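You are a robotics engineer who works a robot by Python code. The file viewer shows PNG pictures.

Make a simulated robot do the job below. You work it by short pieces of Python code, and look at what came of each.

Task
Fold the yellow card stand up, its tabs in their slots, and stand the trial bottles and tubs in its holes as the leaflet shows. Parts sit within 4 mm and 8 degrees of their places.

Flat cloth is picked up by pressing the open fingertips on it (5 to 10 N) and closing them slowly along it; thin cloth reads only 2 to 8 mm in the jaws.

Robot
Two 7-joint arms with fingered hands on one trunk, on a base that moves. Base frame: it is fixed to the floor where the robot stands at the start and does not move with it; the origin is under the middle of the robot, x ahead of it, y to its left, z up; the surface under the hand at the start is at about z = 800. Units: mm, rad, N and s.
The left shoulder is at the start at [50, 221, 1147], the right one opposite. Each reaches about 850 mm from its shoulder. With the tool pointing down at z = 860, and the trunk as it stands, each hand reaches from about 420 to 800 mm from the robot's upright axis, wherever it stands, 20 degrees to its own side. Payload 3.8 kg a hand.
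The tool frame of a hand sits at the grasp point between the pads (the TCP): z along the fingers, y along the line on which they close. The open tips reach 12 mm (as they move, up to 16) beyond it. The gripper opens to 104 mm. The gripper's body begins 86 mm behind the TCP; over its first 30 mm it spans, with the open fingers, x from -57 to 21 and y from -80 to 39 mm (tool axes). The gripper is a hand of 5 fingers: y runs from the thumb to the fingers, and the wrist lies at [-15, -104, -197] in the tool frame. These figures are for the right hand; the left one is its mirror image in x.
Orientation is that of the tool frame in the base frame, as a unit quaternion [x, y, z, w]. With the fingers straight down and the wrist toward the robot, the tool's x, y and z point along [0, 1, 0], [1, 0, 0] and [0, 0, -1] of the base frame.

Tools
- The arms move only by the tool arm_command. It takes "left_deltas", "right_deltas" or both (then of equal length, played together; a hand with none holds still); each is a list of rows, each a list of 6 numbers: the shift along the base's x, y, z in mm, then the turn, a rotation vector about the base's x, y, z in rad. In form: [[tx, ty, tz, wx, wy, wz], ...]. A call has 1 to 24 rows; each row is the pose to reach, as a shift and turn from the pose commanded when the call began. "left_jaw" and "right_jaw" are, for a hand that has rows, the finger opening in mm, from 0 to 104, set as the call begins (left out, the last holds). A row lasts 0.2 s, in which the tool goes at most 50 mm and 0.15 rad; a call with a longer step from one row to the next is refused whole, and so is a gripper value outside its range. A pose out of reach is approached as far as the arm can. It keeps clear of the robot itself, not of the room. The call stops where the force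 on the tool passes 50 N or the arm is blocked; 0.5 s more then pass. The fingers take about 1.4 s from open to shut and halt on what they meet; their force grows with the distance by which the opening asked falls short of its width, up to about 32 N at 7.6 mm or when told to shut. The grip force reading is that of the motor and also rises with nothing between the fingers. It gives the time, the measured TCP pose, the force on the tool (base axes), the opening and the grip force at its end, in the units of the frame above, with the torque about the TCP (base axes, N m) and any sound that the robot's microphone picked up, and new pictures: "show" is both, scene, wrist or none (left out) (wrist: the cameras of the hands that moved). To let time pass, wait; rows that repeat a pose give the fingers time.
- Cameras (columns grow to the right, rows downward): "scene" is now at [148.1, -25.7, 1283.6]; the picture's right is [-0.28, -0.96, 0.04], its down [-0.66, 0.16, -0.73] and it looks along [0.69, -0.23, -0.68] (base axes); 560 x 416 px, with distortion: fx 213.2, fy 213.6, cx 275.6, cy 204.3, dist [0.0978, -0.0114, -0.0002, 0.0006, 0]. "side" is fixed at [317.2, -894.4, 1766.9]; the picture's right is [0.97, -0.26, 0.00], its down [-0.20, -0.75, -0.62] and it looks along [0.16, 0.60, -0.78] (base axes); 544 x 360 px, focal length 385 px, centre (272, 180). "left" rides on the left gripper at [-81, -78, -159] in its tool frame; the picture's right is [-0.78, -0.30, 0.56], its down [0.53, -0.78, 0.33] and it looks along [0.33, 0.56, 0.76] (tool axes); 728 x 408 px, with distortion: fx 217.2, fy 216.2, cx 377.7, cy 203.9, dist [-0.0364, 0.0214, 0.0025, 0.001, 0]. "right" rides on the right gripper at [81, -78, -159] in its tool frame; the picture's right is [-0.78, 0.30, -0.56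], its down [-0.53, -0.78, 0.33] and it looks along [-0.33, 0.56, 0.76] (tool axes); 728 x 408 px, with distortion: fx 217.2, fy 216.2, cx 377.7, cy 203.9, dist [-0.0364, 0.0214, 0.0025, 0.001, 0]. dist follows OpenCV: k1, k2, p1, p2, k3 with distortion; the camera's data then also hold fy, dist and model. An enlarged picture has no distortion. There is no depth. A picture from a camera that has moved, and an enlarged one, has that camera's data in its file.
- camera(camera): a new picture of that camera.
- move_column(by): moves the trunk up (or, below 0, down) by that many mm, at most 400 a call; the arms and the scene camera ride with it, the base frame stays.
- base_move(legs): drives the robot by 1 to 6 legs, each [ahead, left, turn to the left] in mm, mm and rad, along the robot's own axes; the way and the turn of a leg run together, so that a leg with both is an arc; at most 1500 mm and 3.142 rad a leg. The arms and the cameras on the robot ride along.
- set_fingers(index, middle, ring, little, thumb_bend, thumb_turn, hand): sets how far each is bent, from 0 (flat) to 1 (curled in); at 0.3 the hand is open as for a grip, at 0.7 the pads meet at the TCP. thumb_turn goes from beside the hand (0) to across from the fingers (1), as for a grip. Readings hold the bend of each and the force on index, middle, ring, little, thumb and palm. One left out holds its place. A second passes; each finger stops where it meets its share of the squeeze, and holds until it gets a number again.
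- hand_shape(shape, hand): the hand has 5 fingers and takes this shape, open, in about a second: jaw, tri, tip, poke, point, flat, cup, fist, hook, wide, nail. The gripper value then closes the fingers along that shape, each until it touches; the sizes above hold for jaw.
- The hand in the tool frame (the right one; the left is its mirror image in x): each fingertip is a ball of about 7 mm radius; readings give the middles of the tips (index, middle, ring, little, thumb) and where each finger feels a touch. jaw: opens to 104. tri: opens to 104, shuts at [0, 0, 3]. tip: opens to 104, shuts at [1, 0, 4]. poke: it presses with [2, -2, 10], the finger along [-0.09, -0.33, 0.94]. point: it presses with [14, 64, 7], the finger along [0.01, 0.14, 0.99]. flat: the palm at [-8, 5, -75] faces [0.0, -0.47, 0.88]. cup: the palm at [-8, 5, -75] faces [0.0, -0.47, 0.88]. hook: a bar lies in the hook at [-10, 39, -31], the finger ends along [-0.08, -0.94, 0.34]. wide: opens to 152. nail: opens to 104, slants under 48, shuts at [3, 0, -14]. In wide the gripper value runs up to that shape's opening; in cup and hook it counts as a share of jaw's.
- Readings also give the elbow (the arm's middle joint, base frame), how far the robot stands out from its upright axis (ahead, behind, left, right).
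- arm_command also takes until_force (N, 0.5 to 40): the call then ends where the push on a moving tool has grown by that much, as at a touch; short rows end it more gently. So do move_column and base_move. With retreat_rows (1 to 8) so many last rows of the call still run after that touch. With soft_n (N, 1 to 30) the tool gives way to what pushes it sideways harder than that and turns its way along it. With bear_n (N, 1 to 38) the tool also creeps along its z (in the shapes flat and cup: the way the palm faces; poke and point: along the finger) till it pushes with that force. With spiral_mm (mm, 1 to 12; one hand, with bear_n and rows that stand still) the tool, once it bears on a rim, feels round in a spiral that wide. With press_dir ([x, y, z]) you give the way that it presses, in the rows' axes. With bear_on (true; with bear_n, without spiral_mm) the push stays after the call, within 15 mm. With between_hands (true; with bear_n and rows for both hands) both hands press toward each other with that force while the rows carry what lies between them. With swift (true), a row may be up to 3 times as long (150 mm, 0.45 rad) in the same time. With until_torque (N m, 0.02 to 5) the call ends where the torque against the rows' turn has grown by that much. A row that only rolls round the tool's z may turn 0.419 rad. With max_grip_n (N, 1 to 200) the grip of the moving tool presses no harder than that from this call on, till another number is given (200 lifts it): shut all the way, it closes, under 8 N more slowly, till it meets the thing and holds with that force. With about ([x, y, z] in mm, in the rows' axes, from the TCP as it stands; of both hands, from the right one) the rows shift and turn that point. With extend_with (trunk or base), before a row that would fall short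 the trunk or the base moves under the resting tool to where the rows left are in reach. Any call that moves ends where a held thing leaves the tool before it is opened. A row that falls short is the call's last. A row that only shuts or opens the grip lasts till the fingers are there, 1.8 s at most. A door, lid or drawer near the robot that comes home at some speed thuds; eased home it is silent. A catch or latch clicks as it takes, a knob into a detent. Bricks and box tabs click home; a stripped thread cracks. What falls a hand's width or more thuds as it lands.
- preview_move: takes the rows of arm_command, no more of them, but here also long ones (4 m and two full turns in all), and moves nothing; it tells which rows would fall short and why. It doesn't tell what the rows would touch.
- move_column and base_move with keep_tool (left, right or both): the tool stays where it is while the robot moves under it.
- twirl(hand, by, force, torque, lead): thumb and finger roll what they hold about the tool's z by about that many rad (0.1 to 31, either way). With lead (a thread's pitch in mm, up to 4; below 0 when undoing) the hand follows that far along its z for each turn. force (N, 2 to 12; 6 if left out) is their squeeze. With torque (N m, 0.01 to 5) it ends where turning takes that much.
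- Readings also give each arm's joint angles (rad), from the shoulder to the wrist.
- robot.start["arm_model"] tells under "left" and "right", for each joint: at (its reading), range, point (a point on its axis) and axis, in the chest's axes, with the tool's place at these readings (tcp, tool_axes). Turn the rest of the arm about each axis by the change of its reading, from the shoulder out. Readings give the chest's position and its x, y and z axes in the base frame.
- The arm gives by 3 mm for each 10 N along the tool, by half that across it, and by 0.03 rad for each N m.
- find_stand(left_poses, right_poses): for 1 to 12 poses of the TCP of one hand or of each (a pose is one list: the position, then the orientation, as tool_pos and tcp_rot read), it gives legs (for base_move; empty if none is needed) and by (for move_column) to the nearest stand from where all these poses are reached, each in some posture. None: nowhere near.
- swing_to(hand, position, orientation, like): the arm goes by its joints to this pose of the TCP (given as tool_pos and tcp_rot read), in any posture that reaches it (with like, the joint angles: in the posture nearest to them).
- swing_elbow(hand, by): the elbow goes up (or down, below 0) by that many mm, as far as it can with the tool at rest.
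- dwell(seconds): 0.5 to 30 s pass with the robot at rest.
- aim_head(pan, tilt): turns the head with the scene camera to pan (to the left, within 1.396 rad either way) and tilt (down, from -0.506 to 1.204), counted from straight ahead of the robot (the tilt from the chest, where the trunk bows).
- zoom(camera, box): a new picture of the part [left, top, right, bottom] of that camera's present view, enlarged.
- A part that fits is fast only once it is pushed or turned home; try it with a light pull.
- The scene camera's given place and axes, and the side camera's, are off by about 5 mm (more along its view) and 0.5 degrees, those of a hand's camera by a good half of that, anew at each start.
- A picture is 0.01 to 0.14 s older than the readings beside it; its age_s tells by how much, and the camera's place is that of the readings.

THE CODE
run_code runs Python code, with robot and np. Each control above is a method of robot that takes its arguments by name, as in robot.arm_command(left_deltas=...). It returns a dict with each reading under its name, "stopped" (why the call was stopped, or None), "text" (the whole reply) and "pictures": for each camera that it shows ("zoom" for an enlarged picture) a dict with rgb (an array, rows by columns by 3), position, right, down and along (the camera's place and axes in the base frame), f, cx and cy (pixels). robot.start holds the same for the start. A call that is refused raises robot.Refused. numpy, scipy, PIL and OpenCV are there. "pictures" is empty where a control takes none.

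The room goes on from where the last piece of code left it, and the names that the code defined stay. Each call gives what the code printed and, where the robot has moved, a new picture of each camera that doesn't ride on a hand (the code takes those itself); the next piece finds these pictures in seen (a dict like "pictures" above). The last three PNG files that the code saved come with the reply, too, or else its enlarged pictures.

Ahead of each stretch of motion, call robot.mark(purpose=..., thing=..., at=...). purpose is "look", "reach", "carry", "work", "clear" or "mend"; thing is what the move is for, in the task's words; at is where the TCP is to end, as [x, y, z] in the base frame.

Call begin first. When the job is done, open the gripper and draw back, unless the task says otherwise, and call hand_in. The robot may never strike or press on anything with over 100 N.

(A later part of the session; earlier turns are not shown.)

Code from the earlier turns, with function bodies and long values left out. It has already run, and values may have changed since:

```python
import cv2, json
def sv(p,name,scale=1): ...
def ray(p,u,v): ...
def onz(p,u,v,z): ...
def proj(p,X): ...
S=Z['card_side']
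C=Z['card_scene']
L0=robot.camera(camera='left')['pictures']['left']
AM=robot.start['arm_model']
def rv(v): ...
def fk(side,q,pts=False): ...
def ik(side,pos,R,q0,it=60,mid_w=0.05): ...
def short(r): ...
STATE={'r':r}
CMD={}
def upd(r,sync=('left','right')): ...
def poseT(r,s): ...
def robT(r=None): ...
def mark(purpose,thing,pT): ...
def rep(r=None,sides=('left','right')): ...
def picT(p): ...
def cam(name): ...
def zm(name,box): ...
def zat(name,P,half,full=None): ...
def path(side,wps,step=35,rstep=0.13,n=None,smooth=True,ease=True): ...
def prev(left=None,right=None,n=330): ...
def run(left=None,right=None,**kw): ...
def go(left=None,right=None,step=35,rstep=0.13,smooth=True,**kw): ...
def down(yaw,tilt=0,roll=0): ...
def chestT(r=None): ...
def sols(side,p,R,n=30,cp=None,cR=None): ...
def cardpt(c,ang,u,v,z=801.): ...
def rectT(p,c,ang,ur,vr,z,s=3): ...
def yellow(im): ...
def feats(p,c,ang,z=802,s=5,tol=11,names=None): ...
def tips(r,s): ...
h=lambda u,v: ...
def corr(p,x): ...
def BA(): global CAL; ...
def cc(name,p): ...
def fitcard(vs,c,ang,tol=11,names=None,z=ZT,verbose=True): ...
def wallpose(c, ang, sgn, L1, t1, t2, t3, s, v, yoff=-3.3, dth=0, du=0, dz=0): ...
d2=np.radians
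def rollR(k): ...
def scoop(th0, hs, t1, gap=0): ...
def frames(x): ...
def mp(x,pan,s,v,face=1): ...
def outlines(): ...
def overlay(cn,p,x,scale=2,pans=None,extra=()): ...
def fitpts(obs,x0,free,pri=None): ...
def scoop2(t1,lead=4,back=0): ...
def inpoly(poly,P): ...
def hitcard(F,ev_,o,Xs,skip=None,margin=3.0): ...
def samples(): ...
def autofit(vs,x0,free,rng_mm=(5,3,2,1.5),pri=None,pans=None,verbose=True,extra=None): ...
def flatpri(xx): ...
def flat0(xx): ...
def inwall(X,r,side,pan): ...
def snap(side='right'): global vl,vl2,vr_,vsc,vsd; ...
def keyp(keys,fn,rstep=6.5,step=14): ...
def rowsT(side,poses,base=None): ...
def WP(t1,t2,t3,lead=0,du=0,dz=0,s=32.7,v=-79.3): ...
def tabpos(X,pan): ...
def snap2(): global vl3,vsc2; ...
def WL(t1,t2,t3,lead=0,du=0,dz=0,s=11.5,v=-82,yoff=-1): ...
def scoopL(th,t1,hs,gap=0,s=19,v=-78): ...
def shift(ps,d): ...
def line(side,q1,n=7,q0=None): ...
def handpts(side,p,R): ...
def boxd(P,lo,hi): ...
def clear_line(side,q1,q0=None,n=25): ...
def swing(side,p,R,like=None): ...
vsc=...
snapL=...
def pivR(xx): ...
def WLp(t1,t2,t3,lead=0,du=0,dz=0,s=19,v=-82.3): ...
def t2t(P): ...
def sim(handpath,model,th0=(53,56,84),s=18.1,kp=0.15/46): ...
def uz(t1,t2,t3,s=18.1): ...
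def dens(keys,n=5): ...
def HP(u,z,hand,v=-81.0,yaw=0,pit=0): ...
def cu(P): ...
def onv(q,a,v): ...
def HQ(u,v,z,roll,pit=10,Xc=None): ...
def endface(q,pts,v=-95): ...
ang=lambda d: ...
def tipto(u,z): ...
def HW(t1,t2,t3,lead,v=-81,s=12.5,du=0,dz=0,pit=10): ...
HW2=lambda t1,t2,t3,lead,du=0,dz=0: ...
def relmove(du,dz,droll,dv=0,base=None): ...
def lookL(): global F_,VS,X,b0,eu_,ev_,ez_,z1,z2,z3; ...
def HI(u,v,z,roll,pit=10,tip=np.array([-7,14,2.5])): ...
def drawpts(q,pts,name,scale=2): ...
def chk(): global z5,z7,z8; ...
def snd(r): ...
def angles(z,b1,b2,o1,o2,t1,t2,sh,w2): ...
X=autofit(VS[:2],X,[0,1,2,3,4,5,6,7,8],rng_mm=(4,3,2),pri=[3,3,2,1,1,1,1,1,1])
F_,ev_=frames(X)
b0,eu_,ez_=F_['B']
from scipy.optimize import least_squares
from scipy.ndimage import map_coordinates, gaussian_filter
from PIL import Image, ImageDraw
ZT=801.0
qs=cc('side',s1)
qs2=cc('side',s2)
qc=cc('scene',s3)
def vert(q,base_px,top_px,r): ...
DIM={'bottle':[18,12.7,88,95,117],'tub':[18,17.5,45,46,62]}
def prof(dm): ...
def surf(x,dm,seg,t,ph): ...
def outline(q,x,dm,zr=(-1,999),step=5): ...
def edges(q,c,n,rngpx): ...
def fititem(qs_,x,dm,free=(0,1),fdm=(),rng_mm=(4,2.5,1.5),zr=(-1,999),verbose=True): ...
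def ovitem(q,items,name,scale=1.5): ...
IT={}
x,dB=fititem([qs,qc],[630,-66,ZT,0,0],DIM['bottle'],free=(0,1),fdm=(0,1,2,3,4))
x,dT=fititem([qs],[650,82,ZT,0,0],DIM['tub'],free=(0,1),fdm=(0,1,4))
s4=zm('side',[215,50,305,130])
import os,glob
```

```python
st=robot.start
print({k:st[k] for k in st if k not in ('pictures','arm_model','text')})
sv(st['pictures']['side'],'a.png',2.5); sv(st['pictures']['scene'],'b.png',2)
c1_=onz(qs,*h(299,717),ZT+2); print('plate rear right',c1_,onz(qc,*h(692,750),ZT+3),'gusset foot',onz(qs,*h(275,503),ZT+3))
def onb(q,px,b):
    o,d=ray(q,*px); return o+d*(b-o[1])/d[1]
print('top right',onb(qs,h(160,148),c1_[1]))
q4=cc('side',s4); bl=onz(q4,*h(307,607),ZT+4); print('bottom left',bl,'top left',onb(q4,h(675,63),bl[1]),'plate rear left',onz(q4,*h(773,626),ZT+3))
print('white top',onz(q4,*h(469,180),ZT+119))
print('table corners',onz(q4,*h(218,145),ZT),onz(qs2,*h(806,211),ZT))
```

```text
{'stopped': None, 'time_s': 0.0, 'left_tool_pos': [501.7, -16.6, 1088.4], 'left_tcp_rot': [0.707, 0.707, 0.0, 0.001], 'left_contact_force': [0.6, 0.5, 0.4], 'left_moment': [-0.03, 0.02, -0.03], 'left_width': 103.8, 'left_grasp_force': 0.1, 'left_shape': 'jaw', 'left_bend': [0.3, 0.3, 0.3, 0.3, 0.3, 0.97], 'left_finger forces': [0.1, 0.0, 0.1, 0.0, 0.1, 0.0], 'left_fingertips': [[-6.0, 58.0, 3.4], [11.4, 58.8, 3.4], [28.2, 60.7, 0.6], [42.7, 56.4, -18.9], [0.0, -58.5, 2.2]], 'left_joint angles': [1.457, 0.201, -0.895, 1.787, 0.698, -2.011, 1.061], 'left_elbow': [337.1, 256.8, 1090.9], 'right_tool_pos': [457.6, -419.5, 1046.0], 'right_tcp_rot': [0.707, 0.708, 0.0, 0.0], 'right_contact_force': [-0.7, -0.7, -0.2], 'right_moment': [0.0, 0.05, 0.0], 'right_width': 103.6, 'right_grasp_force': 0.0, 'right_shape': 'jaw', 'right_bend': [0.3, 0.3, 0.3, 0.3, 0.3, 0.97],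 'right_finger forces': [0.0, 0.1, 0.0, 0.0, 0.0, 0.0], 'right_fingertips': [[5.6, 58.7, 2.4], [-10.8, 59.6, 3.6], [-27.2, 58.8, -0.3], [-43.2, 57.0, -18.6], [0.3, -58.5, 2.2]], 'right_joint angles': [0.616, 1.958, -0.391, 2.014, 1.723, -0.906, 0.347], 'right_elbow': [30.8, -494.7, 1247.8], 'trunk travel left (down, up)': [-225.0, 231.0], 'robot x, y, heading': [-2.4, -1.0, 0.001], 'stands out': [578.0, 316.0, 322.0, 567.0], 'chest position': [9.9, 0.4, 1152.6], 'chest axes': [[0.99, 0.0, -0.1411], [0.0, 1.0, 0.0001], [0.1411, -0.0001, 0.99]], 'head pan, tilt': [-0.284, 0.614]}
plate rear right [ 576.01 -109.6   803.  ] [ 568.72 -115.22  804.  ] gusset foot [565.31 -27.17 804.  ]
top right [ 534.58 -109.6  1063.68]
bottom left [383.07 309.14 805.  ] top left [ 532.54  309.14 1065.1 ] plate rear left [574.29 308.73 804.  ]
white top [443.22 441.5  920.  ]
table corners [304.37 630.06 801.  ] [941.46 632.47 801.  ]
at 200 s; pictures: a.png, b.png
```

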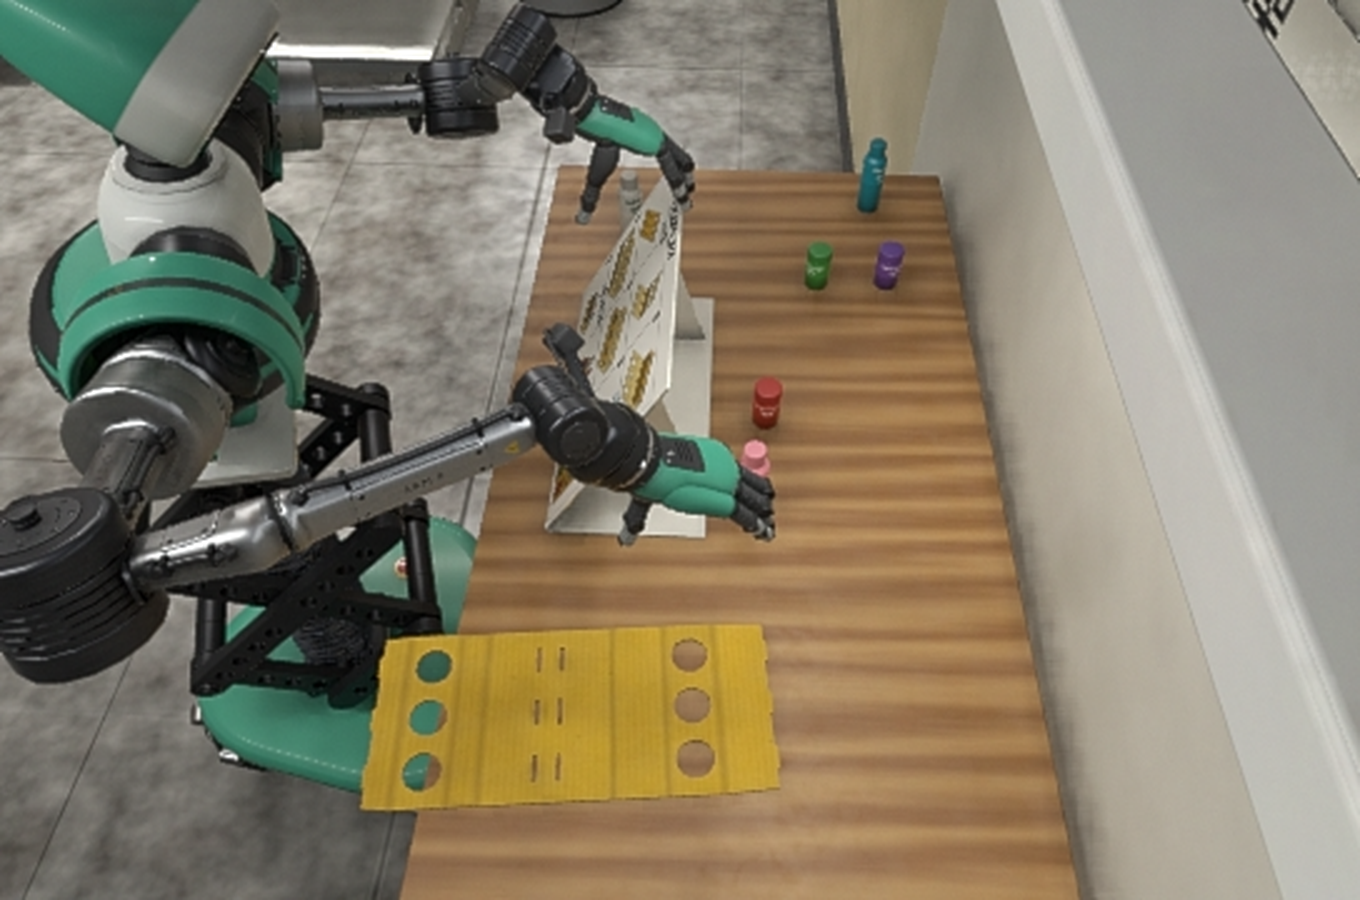

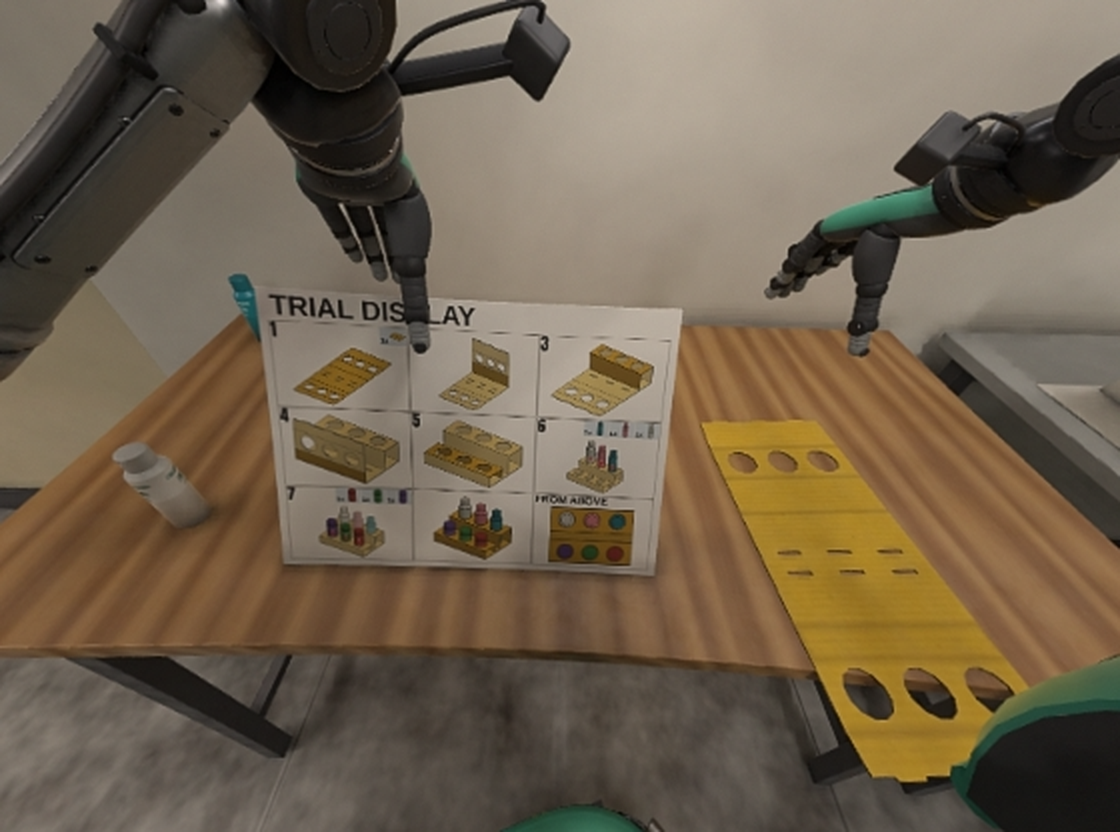

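```python
sd0=st['pictures']['side']; sc0=st['pictures']['scene']
def ony(q,px,y):
    o,d=ray(q,*px); return o+d*(y-o[1])/d[1]
hh=lambda u,v,s:((u+.5)/s-.5,(v+.5)/s-.5)
for nm,(pa,pb) in {'top bar':((370,392),(378,470)),'low bar':((412,512),(428,620)),'rear bar':((215,600),(205,685))}.items():
    for y in (80,100,120): print(nm,y,ony(sd0,hh(*pa,2.5),y).round(),ony(sd0,hh(*pb,2.5),-y).round())
for z in (150,200,250,300):
    print('base front z',z,onz(sc0,*hh(575,805,2),z).round(),onz(sd0,*hh(476,545,2.5),z).round(),'right',onz(sd0,*hh(300,785,2.5),z).round(),'rear',onz(sd0,*hh(200,715,2.5),z).round())
sc=cam('scene'); 
print('leg feet (T)',onz(sc,277,272,0),onz(sc,312,269,0),onz(picT(sc0),*hh(283,755,2),0))
zb=zm('scene',[150,130,450,416]); sv(zb,'a.png',1.5)
for z in (150,200,250,300): print(z,onz(sc,290,397,z)-[*robT()[:2],0],onz(sc,205,415,z)-[*robT()[:2],0])
```

```text
top bar 80 [135.  80. 779.] [140. -80. 801.]
top bar 100 [131. 100. 758.] [ 144. -100.  825.]
top bar 120 [127. 120. 738.] [ 149. -120.  849.]
low bar 80 [130.  80. 492.] [125. -80. 419.]
low bar 100 [126. 100. 465.] [ 130. -100.  452.]
low bar 120 [122. 120. 439.] [ 134. -120.  485.]
rear bar 80 [-219.   80.  368.] [-225.  -80.  379.]
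rear bar 100 [-230.  100.  339.] [-212. -100.  413.]
rear bar 120 [-241.  120.  310.] [-198. -120.  447.]
base front z 150 [ 238. -144.  150.] [196. 227. 150.] right [-153. -176.  150.] rear [-321.   -3.  150.]
base front z 200 [ 234. -139.  200.] [200. 192. 200.] right [-139. -198.  200.] rear [-301.  -30.  200.]
base front z 250 [ 230. -134.  250.] [203. 157. 250.] right [-124. -220.  250.] rear [-281.  -58.  250.]
base front z 300 [ 226. -129.  300.] [207. 123. 300.] right [-110. -243.  300.] rear [-262.  -85.  300.]
leg feet (T) [ 355.87 -627.56    0.  ] [ 357.39 -814.07    0.  ] [355.28 576.66   0.  ]
150 [233.69 -96.47 150.  ] [225.69 161.04 150.  ]
200 [234.45 -91.9  200.  ] [226.88 151.83 200.  ]
250 [235.22 -87.32 250.  ] [228.07 142.62 250.  ]
300 [235.98 -82.75 300.  ] [229.26 133.41 300.  ]
at 200 s; pictures: a.png
```

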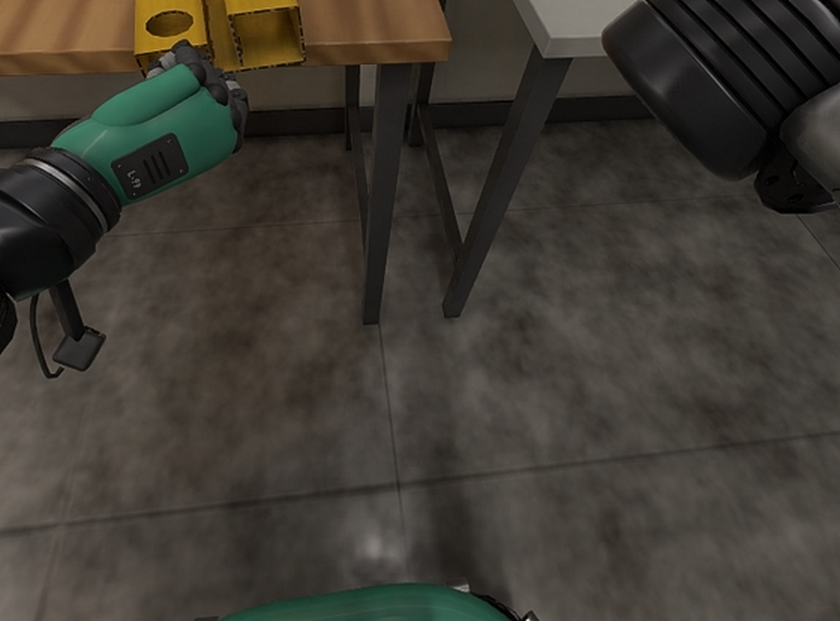

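```python
IT['white']=np.array([443.2,441.5,ZT,0,0]); dB=np.array([17.5,12.5,90.5,96,119.]); dT=np.array([17.5,17.5,46,47,65.])
KIND={'white':dB,'pink':dB,'teal':dB,'green':dT,'purple':dT,'red':dT}
def handsph(side,w=50,tri_=True):
    S=[]
    fx=[(6,0),(-11,0)] if tri_ else [(6,0),(-11,0),(-28,-4),(-42,-16)]
    for x,dz in fx: S+=[(x,7+w/2,4+dz,8),(x+1,18+w/2.2,-14+dz,10),(x+3,30+w/3,-40+dz,11),(x+4,28+w/8,-68+dz/2,12)]
    if tri_: S+=[(-28,25,-45,14),(-43,22,-50,13),(-28,0,-55,14),(-42,0,-58,13)]
    S+=[(5,18,-88,19),(-18,18,-88,19),(-40,16,-90,19),(0,-15,-110,24),(-35,-15,-110,24),(-15,-50,-132,36),(-15,-78,-165,38),(-15,-104,-197,48)]
    S+=[(0,-8-w/2,2,8),(0,-20-w/2.4,-24,11),(0,-38-w/5,-58,17),(0,-55,-95,24),(81,-78,-159,27),(50,-88,-175,16)]
    S=np.array(S,float)
    if side=='left': S[:,0]*=-1
    return S
def chestAt(rob,trunk=0):
    x=np.interp(trunk,[-150,0,231],[74,12,12]); z=np.interp(trunk,[-150,0,231],[981,1152,1383]); pt=np.interp(trunk,[-150,0,231],[21.8,8.1,8.1])
    Rz=rv([0,0,rob[2]]); return np.array([rob[0],rob[1],0])+Rz@[x,0,z],Rz@rv([0,d2(pt),0])
def bodysph(side,q,cp,cR,w=50,tri_=True):
    p,R,P,Ax=fk(side,q,True); S=handsph(side,w,tri_); H_=np.c_[p+S[:,:3]@R.T,S[:,3]]
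    A=[np.r_[P[1]+(P[3]-P[1])*t,45] for t in (.3,.55,.8)]+[np.r_[P[3],68]]+[np.r_[P[3]+(P[5]-P[3])*t,38] for t in np.linspace(.2,.85,7)]+[np.r_[P[5]+Ax[5]*s,46] for s in (-18,18)]
    S=np.vstack([H_,np.array(A)]); S[:,:3]=cp+S[:,:3]@cR.T; return S
LEAF=np.array([[383,801],[532,1066],[540,1062],[503,985],[576,806],[576,801]])
def dpoly(P2,poly):
    d=np.full(len(P2),1e9); ins=np.zeros(len(P2),bool)
    for i in range(len(poly)):
        a,b=poly[i],poly[(i+1)%len(poly)]; t=np.clip((P2-a)@(b-a)/((b-a)@(b-a)),0,1); d=np.minimum(d,np.linalg.norm(P2-a-t[:,None]*(b-a),axis=1))
        ins^=((a[1]>P2[:,1])!=(b[1]>P2[:,1]))&(P2[:,0]<(b[0]-a[0])*(P2[:,1]-a[1])/(b[1]-a[1]+1e-9)+a[0])
    return np.where(ins,0,d)
def dcyl(P,c,r,z0,z1): return np.hypot(np.maximum(np.linalg.norm(P[:,:2]-c[:2],axis=1)-r,0),np.maximum(np.maximum(z0-P[:,2],P[:,2]-z1),0))
def clear(S,items,stand=None,skip=()):
    P=S[:,:3]; r=S[:,3]; D={}
    D['leaflet']=np.hypot(dpoly(P[:,[0,2]],LEAF.astype(float)),np.maximum(np.maximum(-115-P[:,1],P[:,1]-312),0))-r
    D['table']=boxd(P,[303,-665,765],[941,632,801])-r; D['wall']=948-P[:,0]-r
    for k,x in items.items():
        if k in skip: continue
        dm=KIND[k]; D[k]=np.minimum(dcyl(P,x,dm[0],x[2],x[2]+dm[2]+2),dcyl(P,x,dm[1],x[2],x[2]+dm[4]))-r
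    if stand is not None and 'stand' not in skip:
        L=(P-[stand[0],stand[1],0])@rv([0,0,d2(stand[2])]); D['stand']=np.minimum(boxd(L,[11,-95,801],[69,95,860]),boxd(L,[-69,-95,801],[-11,95,833.5]))-r
    k=min(D,key=lambda k:D[k].min()); return D[k].min(),k,int(D[k].argmin())
LIM={s:np.array(AM[s]['range']).T for s in ('left','right')}
def marg(side,q): return np.minimum(q-LIM[side][0],LIM[side][1]-q).min()
Q0={'left':np.array([1.457,0.5,-0.895,1.4,0.3,-1.0,0.3]),'right':None}
print(AM['right']['range'],AM['right']['at'],STATE['r']['right_joint angles'])
cp,cR=chestT()
for s in ('left','right'):
    S=bodysph(s,np.array(STATE['r'][s+'_joint angles']),cp,cR,20,s=='left'); print(s,clear(S,IT,X))
for s,yaw in (('left',-82),('left',0),('right',0)):
    print(s,yaw)
    for m,q,e in sols(s,np.array([400,-440,860.]),down(yaw),n=25): print('  ',round(m,2),q,e)
```

```text
[[-1.15192, 2.96706], [-0.40143, 2.56563], [-2.56563, 2.56563], [0.03491, 2.51327], [-2.86234, 2.86234], [-2.00713, 2.00713], [-3.00197, 3.00197]] [0.61558, 1.95808, -0.3913, 2.01463, 1.72247, -0.90617, 0.34662] [1.871, 0.042, -0.915, 0.791, 1.285, -1.37, -0.511]
left (np.float64(15.23677660557297), 'stand', 4)
right (np.float64(-0.7967153640670404), 'stand', 0)
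left -82
left 0
   0.65 [ 1.98  0.37 -1.34  1.2   1.04 -1.36  0.81] [  55.34 -212.68  981.95]
   0.53 [ 1.82  0.31 -1.06  1.2  -2.32  1.48 -2.42] [  58.54 -226.91  943.19]
   0.45 [ 1.7   0.23 -0.85  1.2   0.63 -1.56  0.63] [  58.69 -245.97  914.82]
   0.41 [ 2.47  0.28 -2.16  1.2  -1.44  0.94 -2.24] [  30.42 -233.43 1095.44]
   0.3 [ 1.49 -0.11 -0.28  1.2   0.04 -1.67  0.3 ] [  46.47 -330.36  863.78]
   0.25 [ 2.55  0.22 -2.32  1.2   1.86 -0.85  0.88] [  23.18 -248.94 1114.65]
right 0
   0.33 [ 2.16 -0.07 -1.65  0.79  1.28 -1.24  0.93] [  61.74 -684.41 1024.34]
   0.33 [ 2.19 -0.07 -1.71  0.78 -1.8   1.22 -2.21] [  60.39 -683.68 1029.97]
   0.31 [ 1.96 -0.1  -1.21  0.78 -2.3   1.4  -2.3 ] [  66.08 -678.03  980.14]
   0.27 [ 2.37 -0.14 -2.13  0.79  1.79 -1.05  0.94] [  45.77 -669.17 1067.85]
   0.15 [ 1.75 -0.25 -0.64  0.79  0.24 -1.52  0.64] [  55.15 -643.14  933.97]
at 200 s; pictures: none, as the robot has not moved
```

```python
import time
t0=time.time()
G=b0+40*eu_+0*ev_; G[2]=854
for s,yaw,roll in (('left',X[2],0),('left',X[2],-25),('left',X[2],-45),('right',X[2],0),('right',X[2],30)):
    print(s,yaw,roll)
    for m,q,e in sols(s,G,down(yaw,0,roll),n=12)[:3]: print('  ',round(m,2),q,e)
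print(time.time()-t0)
```

```text
left -79.77523947136031 0
   0.5 [ 2.28  0.22 -2.07  0.76 -0.49  1.18  2.07] [  52.57 -252.64 1048.62]
   0.48 [ 1.84  0.18 -0.88  0.76  1.5  -1.53 -0.88] [  65.24 -261.69  952.82]
   0.06 [ 1.73 -0.34  0.48  0.76  0.07 -1.86 -1.22] [  53.74 -376.06  932.02]
left -79.77523947136031 -25
left -79.77523947136031 -45
right -79.77523947136031 0
right -79.77523947136031 30
   0.01 [ 1.53 -0.39 -0.6   0.98 -0.44 -1.97  2.  ] [  27.41 -606.41  880.39]
3.9808993339538574
at 200 s; pictures: none, as the robot has not moved
```

```python
QN={'right':np.array([1.6,0.6,-1.0,1.2,0.6,-0.6,0.3]),'left':np.array([1.6,0.6,-1.0,1.2,0.6,-0.6,0.3])}
def wristsolve(side,p,R,cp,cR,q0=None):
    q,e1,e2=ik(side,cR.T@(p-cp),cR.T@R,QN[side] if q0 is None else q0,it=25)
    return q,(e1<1.5 and e2<0.015)
def evalg(side,name,rob,trunk,yaw,roll,items,stand,P=None,w=55,q0=None,tilt=0,skip=()):
    cp,cR=chestAt(rob,trunk); dm=KIND[name]
    P=np.r_[IT[name][:2],ZT+dm[4]-11] if P is None else P
    R=down(yaw,tilt,roll)
    wr=P+R@np.array([-15 if side=='right' else 15,-104,-197]); sh=cp+cR@np.array([39.7,-221 if side=='right' else 221,0])
    dist=np.linalg.norm(wr-sh)
    if dist>640: return None
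    q,ok=wristsolve(side,P,R,cp,cR,q0)
    if not ok: return None
    S=bodysph(side,q,cp,cR,w); c=clear(S,items,stand,skip=(name,)+tuple(skip))
    return dict(q=q,m=marg(side,q),c=c,dist=dist,elbow=S[-10,:3])
t0=time.time(); out=[]
its={k:v for k,v in IT.items() if k!='pink'}
for b in (-100,-180,-260):
  for hd in (0,20,35):
    for trunk in (0,-150):
      for yaw in (0,15,30,45):
        for roll in (35,50,65):
            e=evalg('right','red',(70,b,d2(hd)),trunk,yaw,roll,its,None)
            if e: out.append((min(e['c'][0],45)+min(e['m'],.4)*60,b,hd,trunk,yaw,roll,e))
out.sort(key=lambda a:-a[0])
for o in out[:16]: e=o[-1]; print(o[1:6],'c %.0f %s %d'%e['c'],'m %.2f d %.0f'%(e['m'],e['dist']),e['q'],e['elbow'].round())
print(len(out),time.time()-t0)
```

```text
(-180, 20, 0, 45, 35) c 36 table 4 m 0.68 d 569 [ 1.18  0.28 -1.03  1.03  1.43 -0.87  0.2 ] [ 454. -335. 1015.]
(-100, 20, 0, 45, 35) c 36 table 4 m 0.94 d 533 [ 1.12  0.54 -1.03  1.28  1.52 -0.87  0.2 ] [ 451. -333. 1011.]
(-100, 35, 0, 45, 35) c 36 table 4 m 0.93 d 478 [ 0.94  0.99 -0.94  1.59  1.57 -0.74  0.33] [ 487. -359. 1033.]
(-260, 35, 0, 45, 35) c 36 table 4 m 0.86 d 556 [ 1.13  0.46 -0.96  1.13  1.31 -0.81  0.4 ] [ 494. -364. 1011.]
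(-100, 35, -150, 45, 35) c 36 table 4 m 0.58 d 402 [ 1.32  1.19 -0.72  1.93  1.62 -1.04  0.64] [ 533. -368.  910.]
(-180, 35, 0, 45, 35) c 36 table 4 m 1.11 d 512 [ 1.03  0.73 -0.95  1.4   1.4  -0.79  0.41] [ 498. -366. 1013.]
(-100, 35, 0, 45, 50) c 35 table 4 m 0.92 d 505 [ 0.83  0.94 -0.83  1.45  1.95 -0.74  0.06] [ 478. -356. 1013.]
(-180, 20, 0, 45, 50) c 35 table 4 m 0.64 d 588 [ 1.13  0.24 -0.92  0.87  1.73 -0.89 -0.02] [ 446. -327. 1003.]
(-180, 35, 0, 45, 50) c 35 table 4 m 1.10 d 533 [ 0.94  0.7  -0.86  1.28  1.76 -0.76  0.16] [ 488. -367.  996.]
(-260, 35, 0, 30, 50) c 35 table 4 m 0.93 d 531 [ 0.96  0.53 -0.88  1.29  1.18 -0.59  0.78] [ 480. -399.  980.]
(-260, 35, 0, 45, 50) c 35 table 4 m 0.84 d 572 [ 1.06  0.44 -0.86  1.01  1.65 -0.77  0.15] [ 486. -365.  995.]
(-180, 35, 0, 30, 50) c 35 table 4 m 0.99 d 490 [ 0.85  0.79 -0.86  1.53  1.3  -0.55  0.76] [ 478. -398.  991.]
(-100, 20, 0, 30, 50) c 35 table 4 m 1.00 d 511 [ 0.93  0.6  -0.92  1.41  1.48 -0.66  0.46] [ 426. -361.  981.]
(-100, 20, 0, 45, 50) c 35 table 4 m 0.89 d 557 [ 1.05  0.49 -0.93  1.12  1.81 -0.9  -0.01] [ 443. -324.  995.]
(-100, 35, 0, 30, 50) c 35 table 4 m 0.84 d 460 [ 0.75  1.05 -0.86  1.68  1.56 -0.47  0.6 ] [ 468. -387. 1023.]
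(-100, 35, -150, 30, 50) c 35 table 4 m 0.44 d 367 [ 1.03  1.34 -0.56  2.08  1.56 -0.72  0.99] [ 506. -407.  916.]
192 8.993519306182861
at 200 s; pictures: none, as the robot has not moved
```

```python
def best(side,name,rob,trunk,yaws,rolls,items,stand,P=None,skip=()):
    B=None
    for yaw in yaws:
        for roll in rolls:
            e=evalg(side,name,rob,trunk,yaw,roll,items,stand,P,skip=skip)
            if e:
                e['yaw'],e['roll']=yaw,roll; e['s']=min(e['c'][0],36)+min(e['m'],.7)*40
                if B is None or e['s']>B['s']: B=e
    return B
def fmt(e): return 'none' if e is None else 'yaw %d roll %d c %.0f %s%d m %.2f d %.0f el %s'%(e['yaw'],e['roll'],*e['c'],e['m'],e['dist'],e['elbow'].round())
t0=time.time()
for b in (500,600,700):
    for hd in (-25,0,20):
        rob=(60,b,d2(hd)); print(b,hd)
        print('   R teal  ',fmt(best('right','teal',rob,0,(-60,-30,0,30),(20,40),IT,None)))
        print('   R green ',fmt(best('right','green',rob,0,(-90,-60,-30,0),(20,40),IT,None)))
        print('   L purple',fmt(best('left','purple',rob,0,(-30,0,30,60),(-20,-40),IT,None)))
        print('   L teal  ',fmt(best('left','teal',rob,0,(-30,0,30,60),(0,-20,-40),IT,None)))
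print(time.time()-t0)
```

```text
500 -25
   R teal   none
   R green  yaw -60 roll 40 c -4 leaflet35 m 0.23 d 570 el [250. 249. 977.]
   L purple yaw 0 roll -40 c 36 table4 m 0.89 d 575 el [ 457.  691. 1006.]
   L teal   yaw -30 roll 0 c 76 wall6 m 0.97 d 539 el [ 462.  795. 1082.]
500 0
   R teal   yaw -30 roll 40 c 25 leaflet31 m 0.38 d 588 el [ 376.  305. 1023.]
   R green  yaw -90 roll 40 c 28 leaflet32 m 0.37 d 531 el [309. 296. 930.]
   L purple none
   L teal   yaw 30 roll -40 c 87 wall1 m 0.60 d 564 el [ 366.  760. 1005.]
500 20
   R teal   yaw -60 roll 20 c 31 leaflet29 m 0.38 d 586 el [ 441.  389. 1031.]
   R green  yaw -90 roll 40 c 4 leaflet31 m 0.23 d 456 el [333. 276. 896.]
   L purple none
   L teal   none
600 -25
   R teal   none
   R green  yaw -60 roll 20 c 34 leaflet34 m 0.22 d 601 el [ 281.  336. 1034.]
   L purple yaw 0 roll -40 c 36 table4 m 0.51 d 614 el [ 456.  685. 1038.]
   L teal   yaw -30 roll 0 c 76 wall6 m 0.94 d 561 el [ 482.  821. 1077.]
600 0
   R teal   yaw -30 roll 40 c 41 leaflet31 m 0.63 d 562 el [ 364.  332. 1005.]
   R green  yaw -90 roll 20 c 38 table4 m 0.24 d 550 el [343. 344. 970.]
   L purple none
   L teal   yaw 30 roll -40 c 87 wall1 m 0.35 d 592 el [ 377.  785. 1027.]
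600 20
   R teal   yaw -60 roll 40 c 10 white29 m 0.56 d 495 el [398. 370. 950.]
   R green  yaw -90 roll 40 c 22 leaflet32 m 0.32 d 434 el [315. 295. 911.]
   L purple none
   L teal   none
700 -25
   R teal   none
   R green  yaw -60 roll 20 c 38 table4 m 0.36 d 605 el [ 274.  394. 1041.]
   L purple none
   L teal   yaw -30 roll 0 c 76 wall6 m 0.72 d 599 el [ 482.  822. 1089.]
700 0
   R teal   yaw -30 roll 20 c 69 white29 m 0.70 d 578 el [ 378.  413. 1044.]
   R green  yaw -90 roll 20 c 38 white31 m 0.33 d 545 el [329. 386. 973.]
   L purple none
   L teal   none
700 20
   R teal   yaw 30 roll 20 c 45 leaflet29 m 0.79 d 592 el [ 439.  379. 1086.]
   R green  yaw -90 roll 40 c 31 white33 m 0.47 d 434 el [294. 316. 956.]
   L purple none
   L teal   none
5.436531066894531
at 200 s; pictures: none, as the robot has not moved
```

```python
HOLE={'white':(40,58),'pink':(40,0),'teal':(40,-58),'purple':(-40,58),'green':(-40,0),'red':(-40,-58)}
ZB=803.3
def holeP(name,S_):
    u,v=HOLE[name]; return np.r_[np.array(S_[:2])+rv([0,0,d2(S_[2])])[:2,:2]@[u,v],ZB]
def placed(names,S_): return {n:np.r_[holeP(n,S_),0,0] for n in names}
t0=time.time()
for rob in ((70,-240,20),(70,-300,30),(50,-200,20)):
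  rb=(rob[0],rob[1],d2(rob[2]))
  for S_ in ((600,-390,0),(560,-450,-10)):
    print(rob,S_)
    B3=placed(['white','pink','teal'],S_)
    print('   pick pink',fmt(best('right','pink',rb,0,(15,30,45,60),(20,35),IT,S_)))
    print('   pick red ',fmt(best('right','red',rb,0,(30,45,60),(35,50),{**placed(['white','pink','teal','green','purple'],S_)},S_)))
    for side,nm,have,yaws,rolls in (('right','pink',[],(-20,0,30,60),(20,35)),('right','teal',['pink'],(-20,0,30),(30,)),('left','white',['pink','teal'],(-45,-20,0,20),(0,-30)),
            ('right','green',['white','pink','teal'],(-20,0,20),(20,35)),('left','purple',['white','pink','teal','green'],(-40,-20,0,20),(-35,)),('right','red',['white','pink','teal','green','purple'],(-20,0,20),(35,))):
        P=holeP(nm,S_)+[0,0,KIND[nm][4]-11]
        print('   put',side,nm,fmt(best(side,nm,rb,0,yaws,rolls,placed(have,S_),S_,P,skip=('stand',))))
print(time.time()-t0)
```

```text
(70, -240, 20) (600, -390, 0)
   pick pink yaw 60 roll 35 c 55 leaflet24 m 0.92 d 542 el [ 466. -464. 1041.]
   pick red  yaw 30 roll 50 c 35 table4 m 0.56 d 576 el [ 433. -367.  989.]
   put right pink yaw 60 roll 20 c 95 table4 m 0.78 d 477 el [ 364. -667. 1111.]
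   put right teal yaw 0 roll 30 c 38 pink0 m 0.46 d 373 el [ 273. -706. 1208.]
   put left white yaw 20 roll -30 c 33 pink20 m 0.19 d 529 el [ 298.  -16. 1002.]
   put right green yaw -20 roll 35 c 16 pink1 m 0.06 d 267 el [ 286. -703. 1204.]
   put left purple yaw 20 roll -35 c 16 white1 m 0.37 d 465 el [246.  20. 937.]
   put right red yaw -20 roll 35 c 16 teal1 m 0.11 d 282 el [ 243. -709. 1223.]
(70, -240, 20) (560, -450, -10)
   pick pink yaw 60 roll 35 c 55 leaflet24 m 0.92 d 542 el [ 466. -464. 1041.]
   pick red  yaw 30 roll 50 c 35 table4 m 0.56 d 576 el [ 433. -367.  989.]
   put right pink yaw 60 roll 20 c 95 table4 m 0.59 d 456 el [ 313. -698. 1149.]
   put right teal yaw 0 roll 30 c 33 pink0 m 0.40 d 358 el [ 202. -715. 1217.]
   put left white yaw 0 roll -30 c 38 pink20 m 0.12 d 542 el [ 306.  -32. 1018.]
   put right green yaw 0 roll 35 c 2 pink2 m 0.16 d 296 el [ 209. -714. 1221.]
   put left purple yaw 20 roll -35 c 22 white1 m 0.25 d 472 el [248. -15. 937.]
   put right red yaw -20 roll 35 c 12 teal1 m 0.07 d 270 el [ 159. -710. 1229.]
(70, -300, 30) (600, -390, 0)
   pick pink yaw 60 roll 35 c 55 leaflet24 m 0.99 d 529 el [ 497. -489. 1039.]
   pick red  yaw 30 roll 50 c 35 table4 m 0.65 d 573 el [ 459. -386.  989.]
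   put right pink yaw 60 roll 20 c 95 table4 m 0.70 d 441 el [ 392. -707. 1146.]
   put right teal yaw 0 roll 30 c 38 pink0 m 0.30 d 333 el [ 316. -721. 1260.]
   put left white yaw 0 roll -30 c 38 pink0 m 0.18 d 554 el [ 268.  -34. 1029.]
   put right green yaw 0 roll 35 c 7 pink2 m 0.08 d 273 el [ 320. -735. 1215.]
   put left purple yaw 20 roll -35 c 16 white1 m 0.37 d 468 el [204.  -9. 944.]
   put right red yaw 0 roll 35 c 7 teal2 m 0.14 d 289 el [ 269. -747. 1219.]
(70, -300, 30) (560, -450, -10)
   pick pink yaw 60 roll 35 c 55 leaflet24 m 0.99 d 529 el [ 497. -489. 1039.]
   pick red  yaw 30 roll 50 c 35 table4 m 0.65 d 573 el [ 459. -386.  989.]
   put right pink yaw 60 roll 20 c 95 table4 m 0.52 d 415 el [ 337. -735. 1182.]
   put right teal yaw 0 roll 30 c 33 pink0 m 0.22 d 314 el [ 272. -702. 1314.]
   put left white yaw 0 roll -30 c 38 pink20 m 0.09 d 547 el [ 270.  -64. 1024.]
   put right green yaw 0 roll 35 c 2 pink2 m 0.02 d 257 el [ 241. -749. 1223.]
   put left purple yaw 20 roll -35 c 22 white1 m 0.28 d 465 el [208. -38. 940.]
   put right red yaw 20 roll 35 c -5 teal6 m 0.28 d 327 el [ 321. -691. 1308.]
(50, -200, 20) (600, -390, 0)
   pick pink yaw 60 roll 35 c 55 leaflet24 m 0.88 d 546 el [ 444. -443. 1046.]
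   pick red  yaw 30 roll 50 c 35 table4 m 0.65 d 571 el [ 418. -354.  987.]
   put right pink yaw 30 roll 20 c 95 table4 m 0.74 d 438 el [ 298. -656. 1144.]
   put right teal yaw 0 roll 30 c 38 pink0 m 0.60 d 406 el [ 250. -669. 1198.]
   put left white yaw 0 roll -30 c 32 leaflet35 m 0.09 d 574 el [ 294.    0. 1038.]
   put right green yaw -20 roll 35 c 16 pink1 m 0.15 d 293 el [ 247. -666. 1213.]
   put left purple yaw 20 roll -35 c 16 white1 m 0.23 d 502 el [242.  21. 951.]
   put right red yaw -20 roll 35 c 16 teal1 m 0.23 d 314 el [ 208. -672. 1220.]
(50, -200, 20) (560, -450, -10)
   pick pink yaw 60 roll 35 c 55 leaflet24 m 0.88 d 546 el [ 444. -443. 1046.]
   pick red  yaw 30 roll 50 c 35 table4 m 0.65 d 571 el [ 418. -354.  987.]
   put right pink yaw 30 roll 20 c 95 table4 m 0.66 d 425 el [ 246. -672. 1180.]
   put right teal yaw 0 roll 30 c 33 pink0 m 0.54 d 397 el [ 184. -679. 1198.]
   put left white none
   put right green yaw -20 roll 35 c 12 pink1 m 0.11 d 282 el [ 180. -672. 1227.]
   put left purple yaw 20 roll -35 c 22 white1 m 0.10 d 512 el [241. -15. 954.]
   put right red yaw -20 roll 35 c 12 teal1 m 0.20 d 307 el [ 136. -670. 1225.]
11.337991714477539
at 200 s; pictures: none, as the robot has not moved
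```

```python
sc=cam('scene'); q=cc('scene',sc); sv(sc,'a.png',2)
print('sheet base',onz(q,337,88,803),onz(q,325,63,803),onz(q,363,86,803))
r=upd(robot.dwell(seconds=0.5),sync=('right',)) if 0 else STATE['r']
CMD['right']=poseT(r,'right'); p,R=CMD['right']; print(p,R)
w1=(p+[0,0,30],R); w2=(np.array([335,-545,925.]),down(40,0,10))
rowsR=path('right',[w1,w2],step=30,rstep=0.11); print(len(rowsR),prev(right=rowsR))
```

```text
sheet base [ 588.25 -800.85  803.  ] [ 787.01 -811.54  803.  ] [ 596.3  -884.76  803.  ]
[ 378.91 -467.49  870.6 ] [[-0.91  0.42  0.05]
 [ 0.42  0.91 -0.03]
 [-0.06 -0.01 -1.  ]]
6 ok
at 200 s; pictures: scene, side, a.png
```

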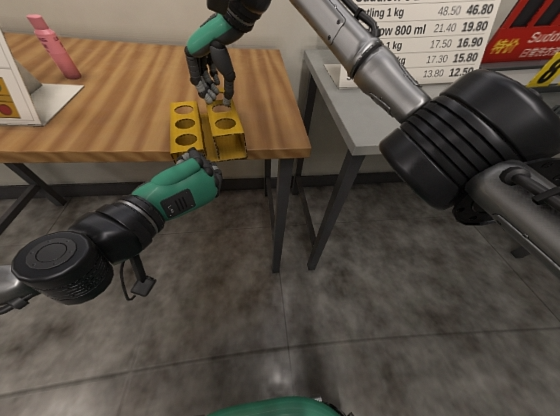

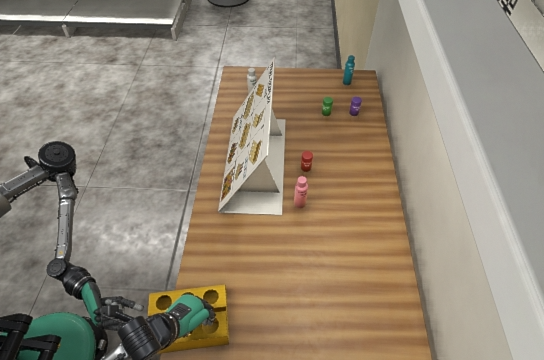

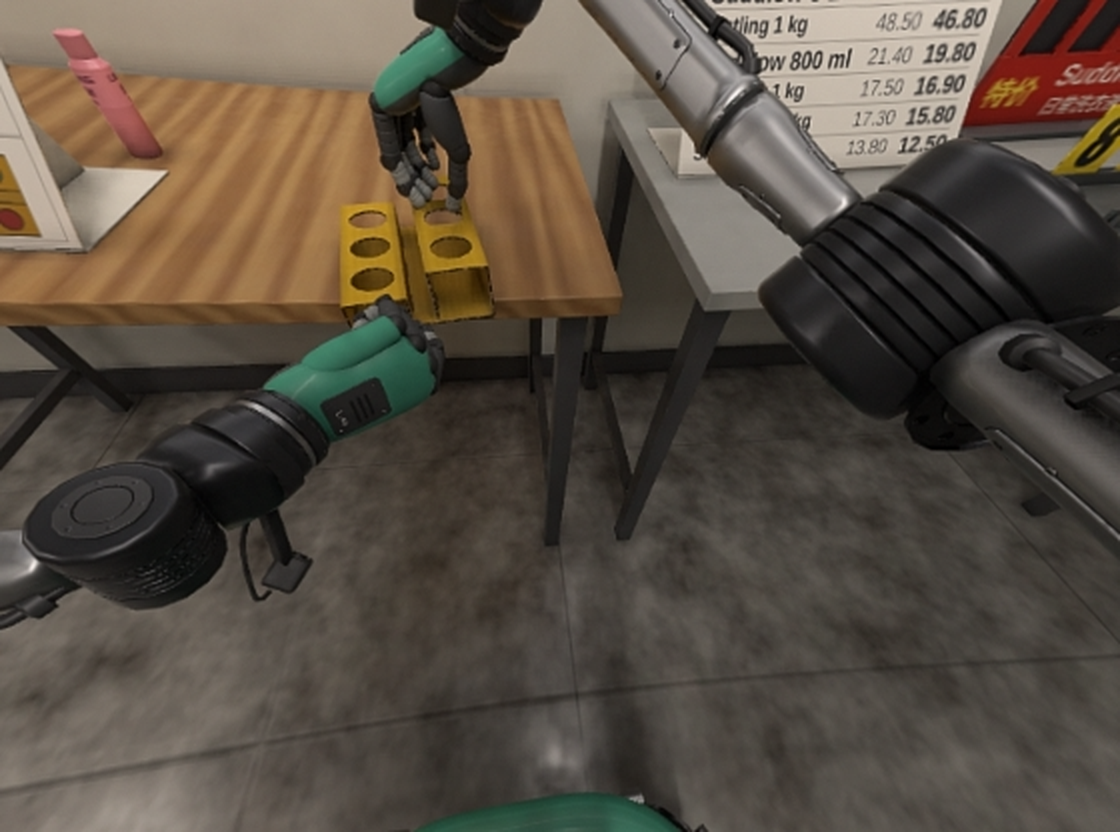

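```python
p,R=CMD['right']
w2=(np.array([290,-560,915.]),down(45,0,10))
rowsR=path('right',[(p+[0,0,14],R),(p+[-4,-3,36],R),w2],step=26,rstep=0.11); s=prev(right=rowsR); print(len(rowsR),s)
if s=='ok':
    mark('clear','card stand',w2[0])
    r=run(right=rowsR); rep(r); snd(r)
    VS=snapL(); sv(vsc,'a.png',2)
```

```text
7 ok
  off right [  1.94   0.01 -25.8 ] 0.04280997785415619
t 202.3 stopped None robT [-334.07 -515.78    0.01] chest [-403.1, -412.9, 980.1] [ 0.89 -0.28 -0.37]
  left pT [ 236.27 -427.83  821.4 ] z [ 0.98  0.12 -0.13] y [ 0.13 -0.99  0.04] F [-0.95  0.32 -0.2 ] M [-0.02  0.02  0.  ] w 14.7 g 0.1 ff [0.0, 0.0, 0.1, 0.0, 0.0, 0.1] 
    q [1.73, 1.121, -1.749, 2.414, -0.405, -0.796, 0.271] elbow [-75.44 -44.17 925.3 ]
  right pT [ 291.94 -559.99  889.2 ] z [-0.15  0.09 -0.98] y [ 0.7   0.71 -0.04] F [ 0.31 -0.32  0.  ] M [ 0.01 -0.04  0.03] w 22.5 g 0.0 ff [0.0, 0.0, 0.1, 0.0, 0.0, 0.1] 
    q [1.67, 0.469, -0.798, 1.496, 1.33, -1.55, 0.131] elbow [  51.36 -849.3   910.5 ]
[]
at 202 s; pictures: scene, side, a.png
```

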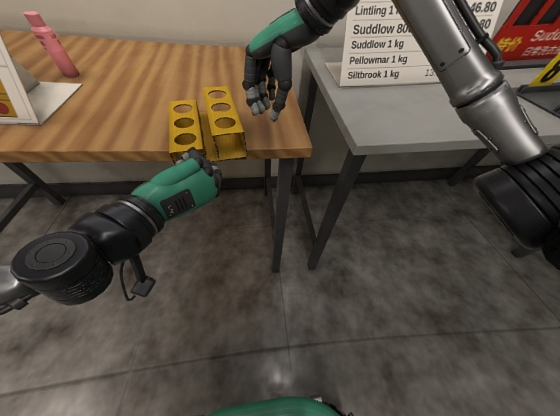

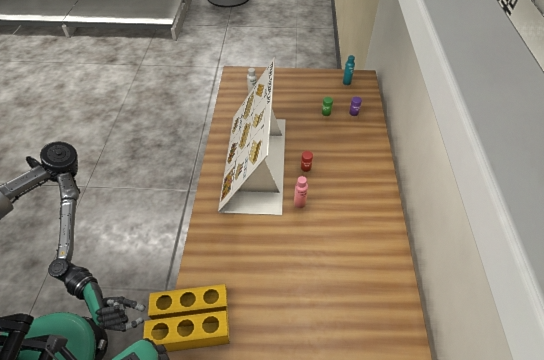

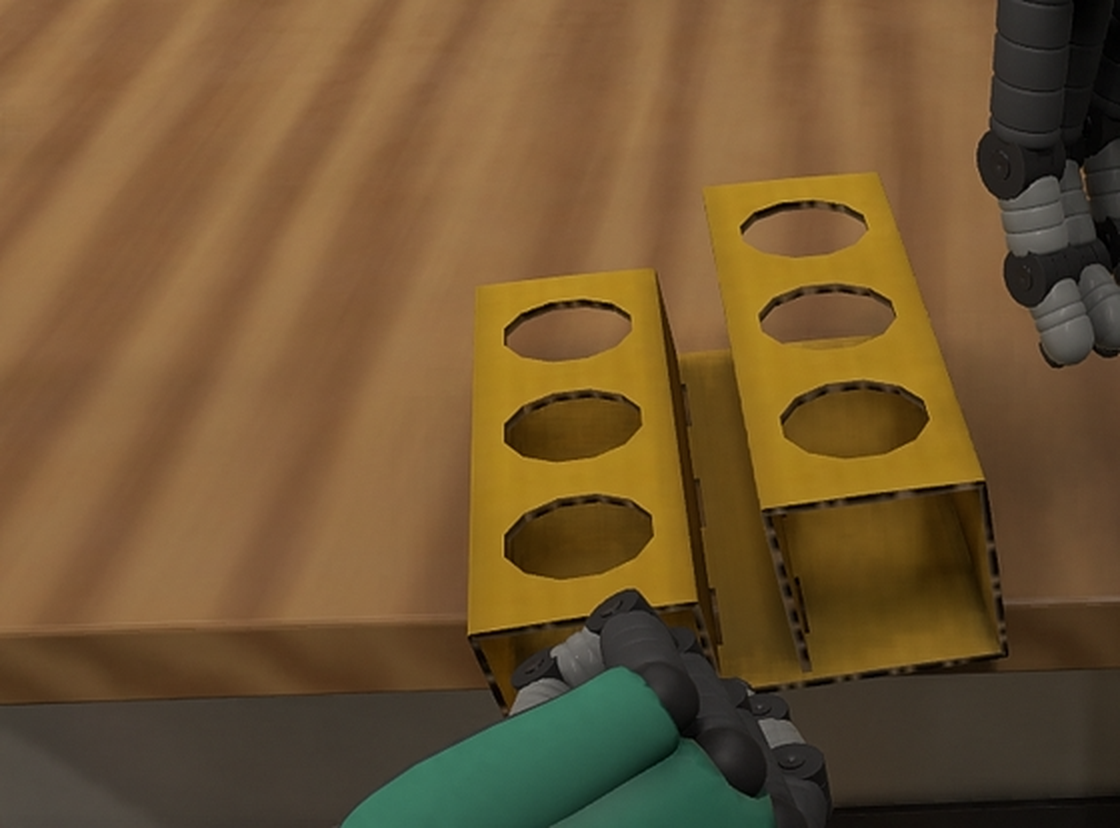

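```python
mark('reach','card stand',[364,-474,854])
r=upd(robot.move_column(by=150)); rep(r); snd(r); print(r['trunk travel left (down, up)'],r['stands out'])
```

```text
t 204.7 stopped None robT [-334.07 -515.78    0.01] chest [-465.6, -392.3, 1147.8] [ 0.94 -0.29 -0.15]
  left pT [ 237.05 -428.94  968.8 ] z [ 0.98  0.12 -0.13] y [ 0.13 -0.99  0.04] F [-0.63 -0.31  0.6 ] M [0.   0.   0.01] w 14.7 g 0.1 ff [0.0, 0.0, 0.0, 0.0, 0.0, 0.1] 
    q [0.887, 0.949, -1.114, 2.154, -0.298, -0.562, -0.093] elbow [-148.39  -72.71 1012.8 ]
  right pT [ 291.79 -562.14 1035.4 ] z [-0.16  0.1  -0.98] y [ 0.7   0.71 -0.04] F [-0.06  0.19 -0.1 ] M [ 0.02  0.02 -0.01] w 22.5 g 0.0 ff [0.1, 0.1, 0.0, 0.0, 0.1, 0.0] 
    q [1.393, 0.258, -0.628, 1.155, 1.119, -1.571, -0.117] elbow [   1.07 -792.24 1072.9 ]
[]
[-221.0, 235.0] [699.0, 361.0, 515.0, 359.0]
at 205 s; pictures: scene, side
```

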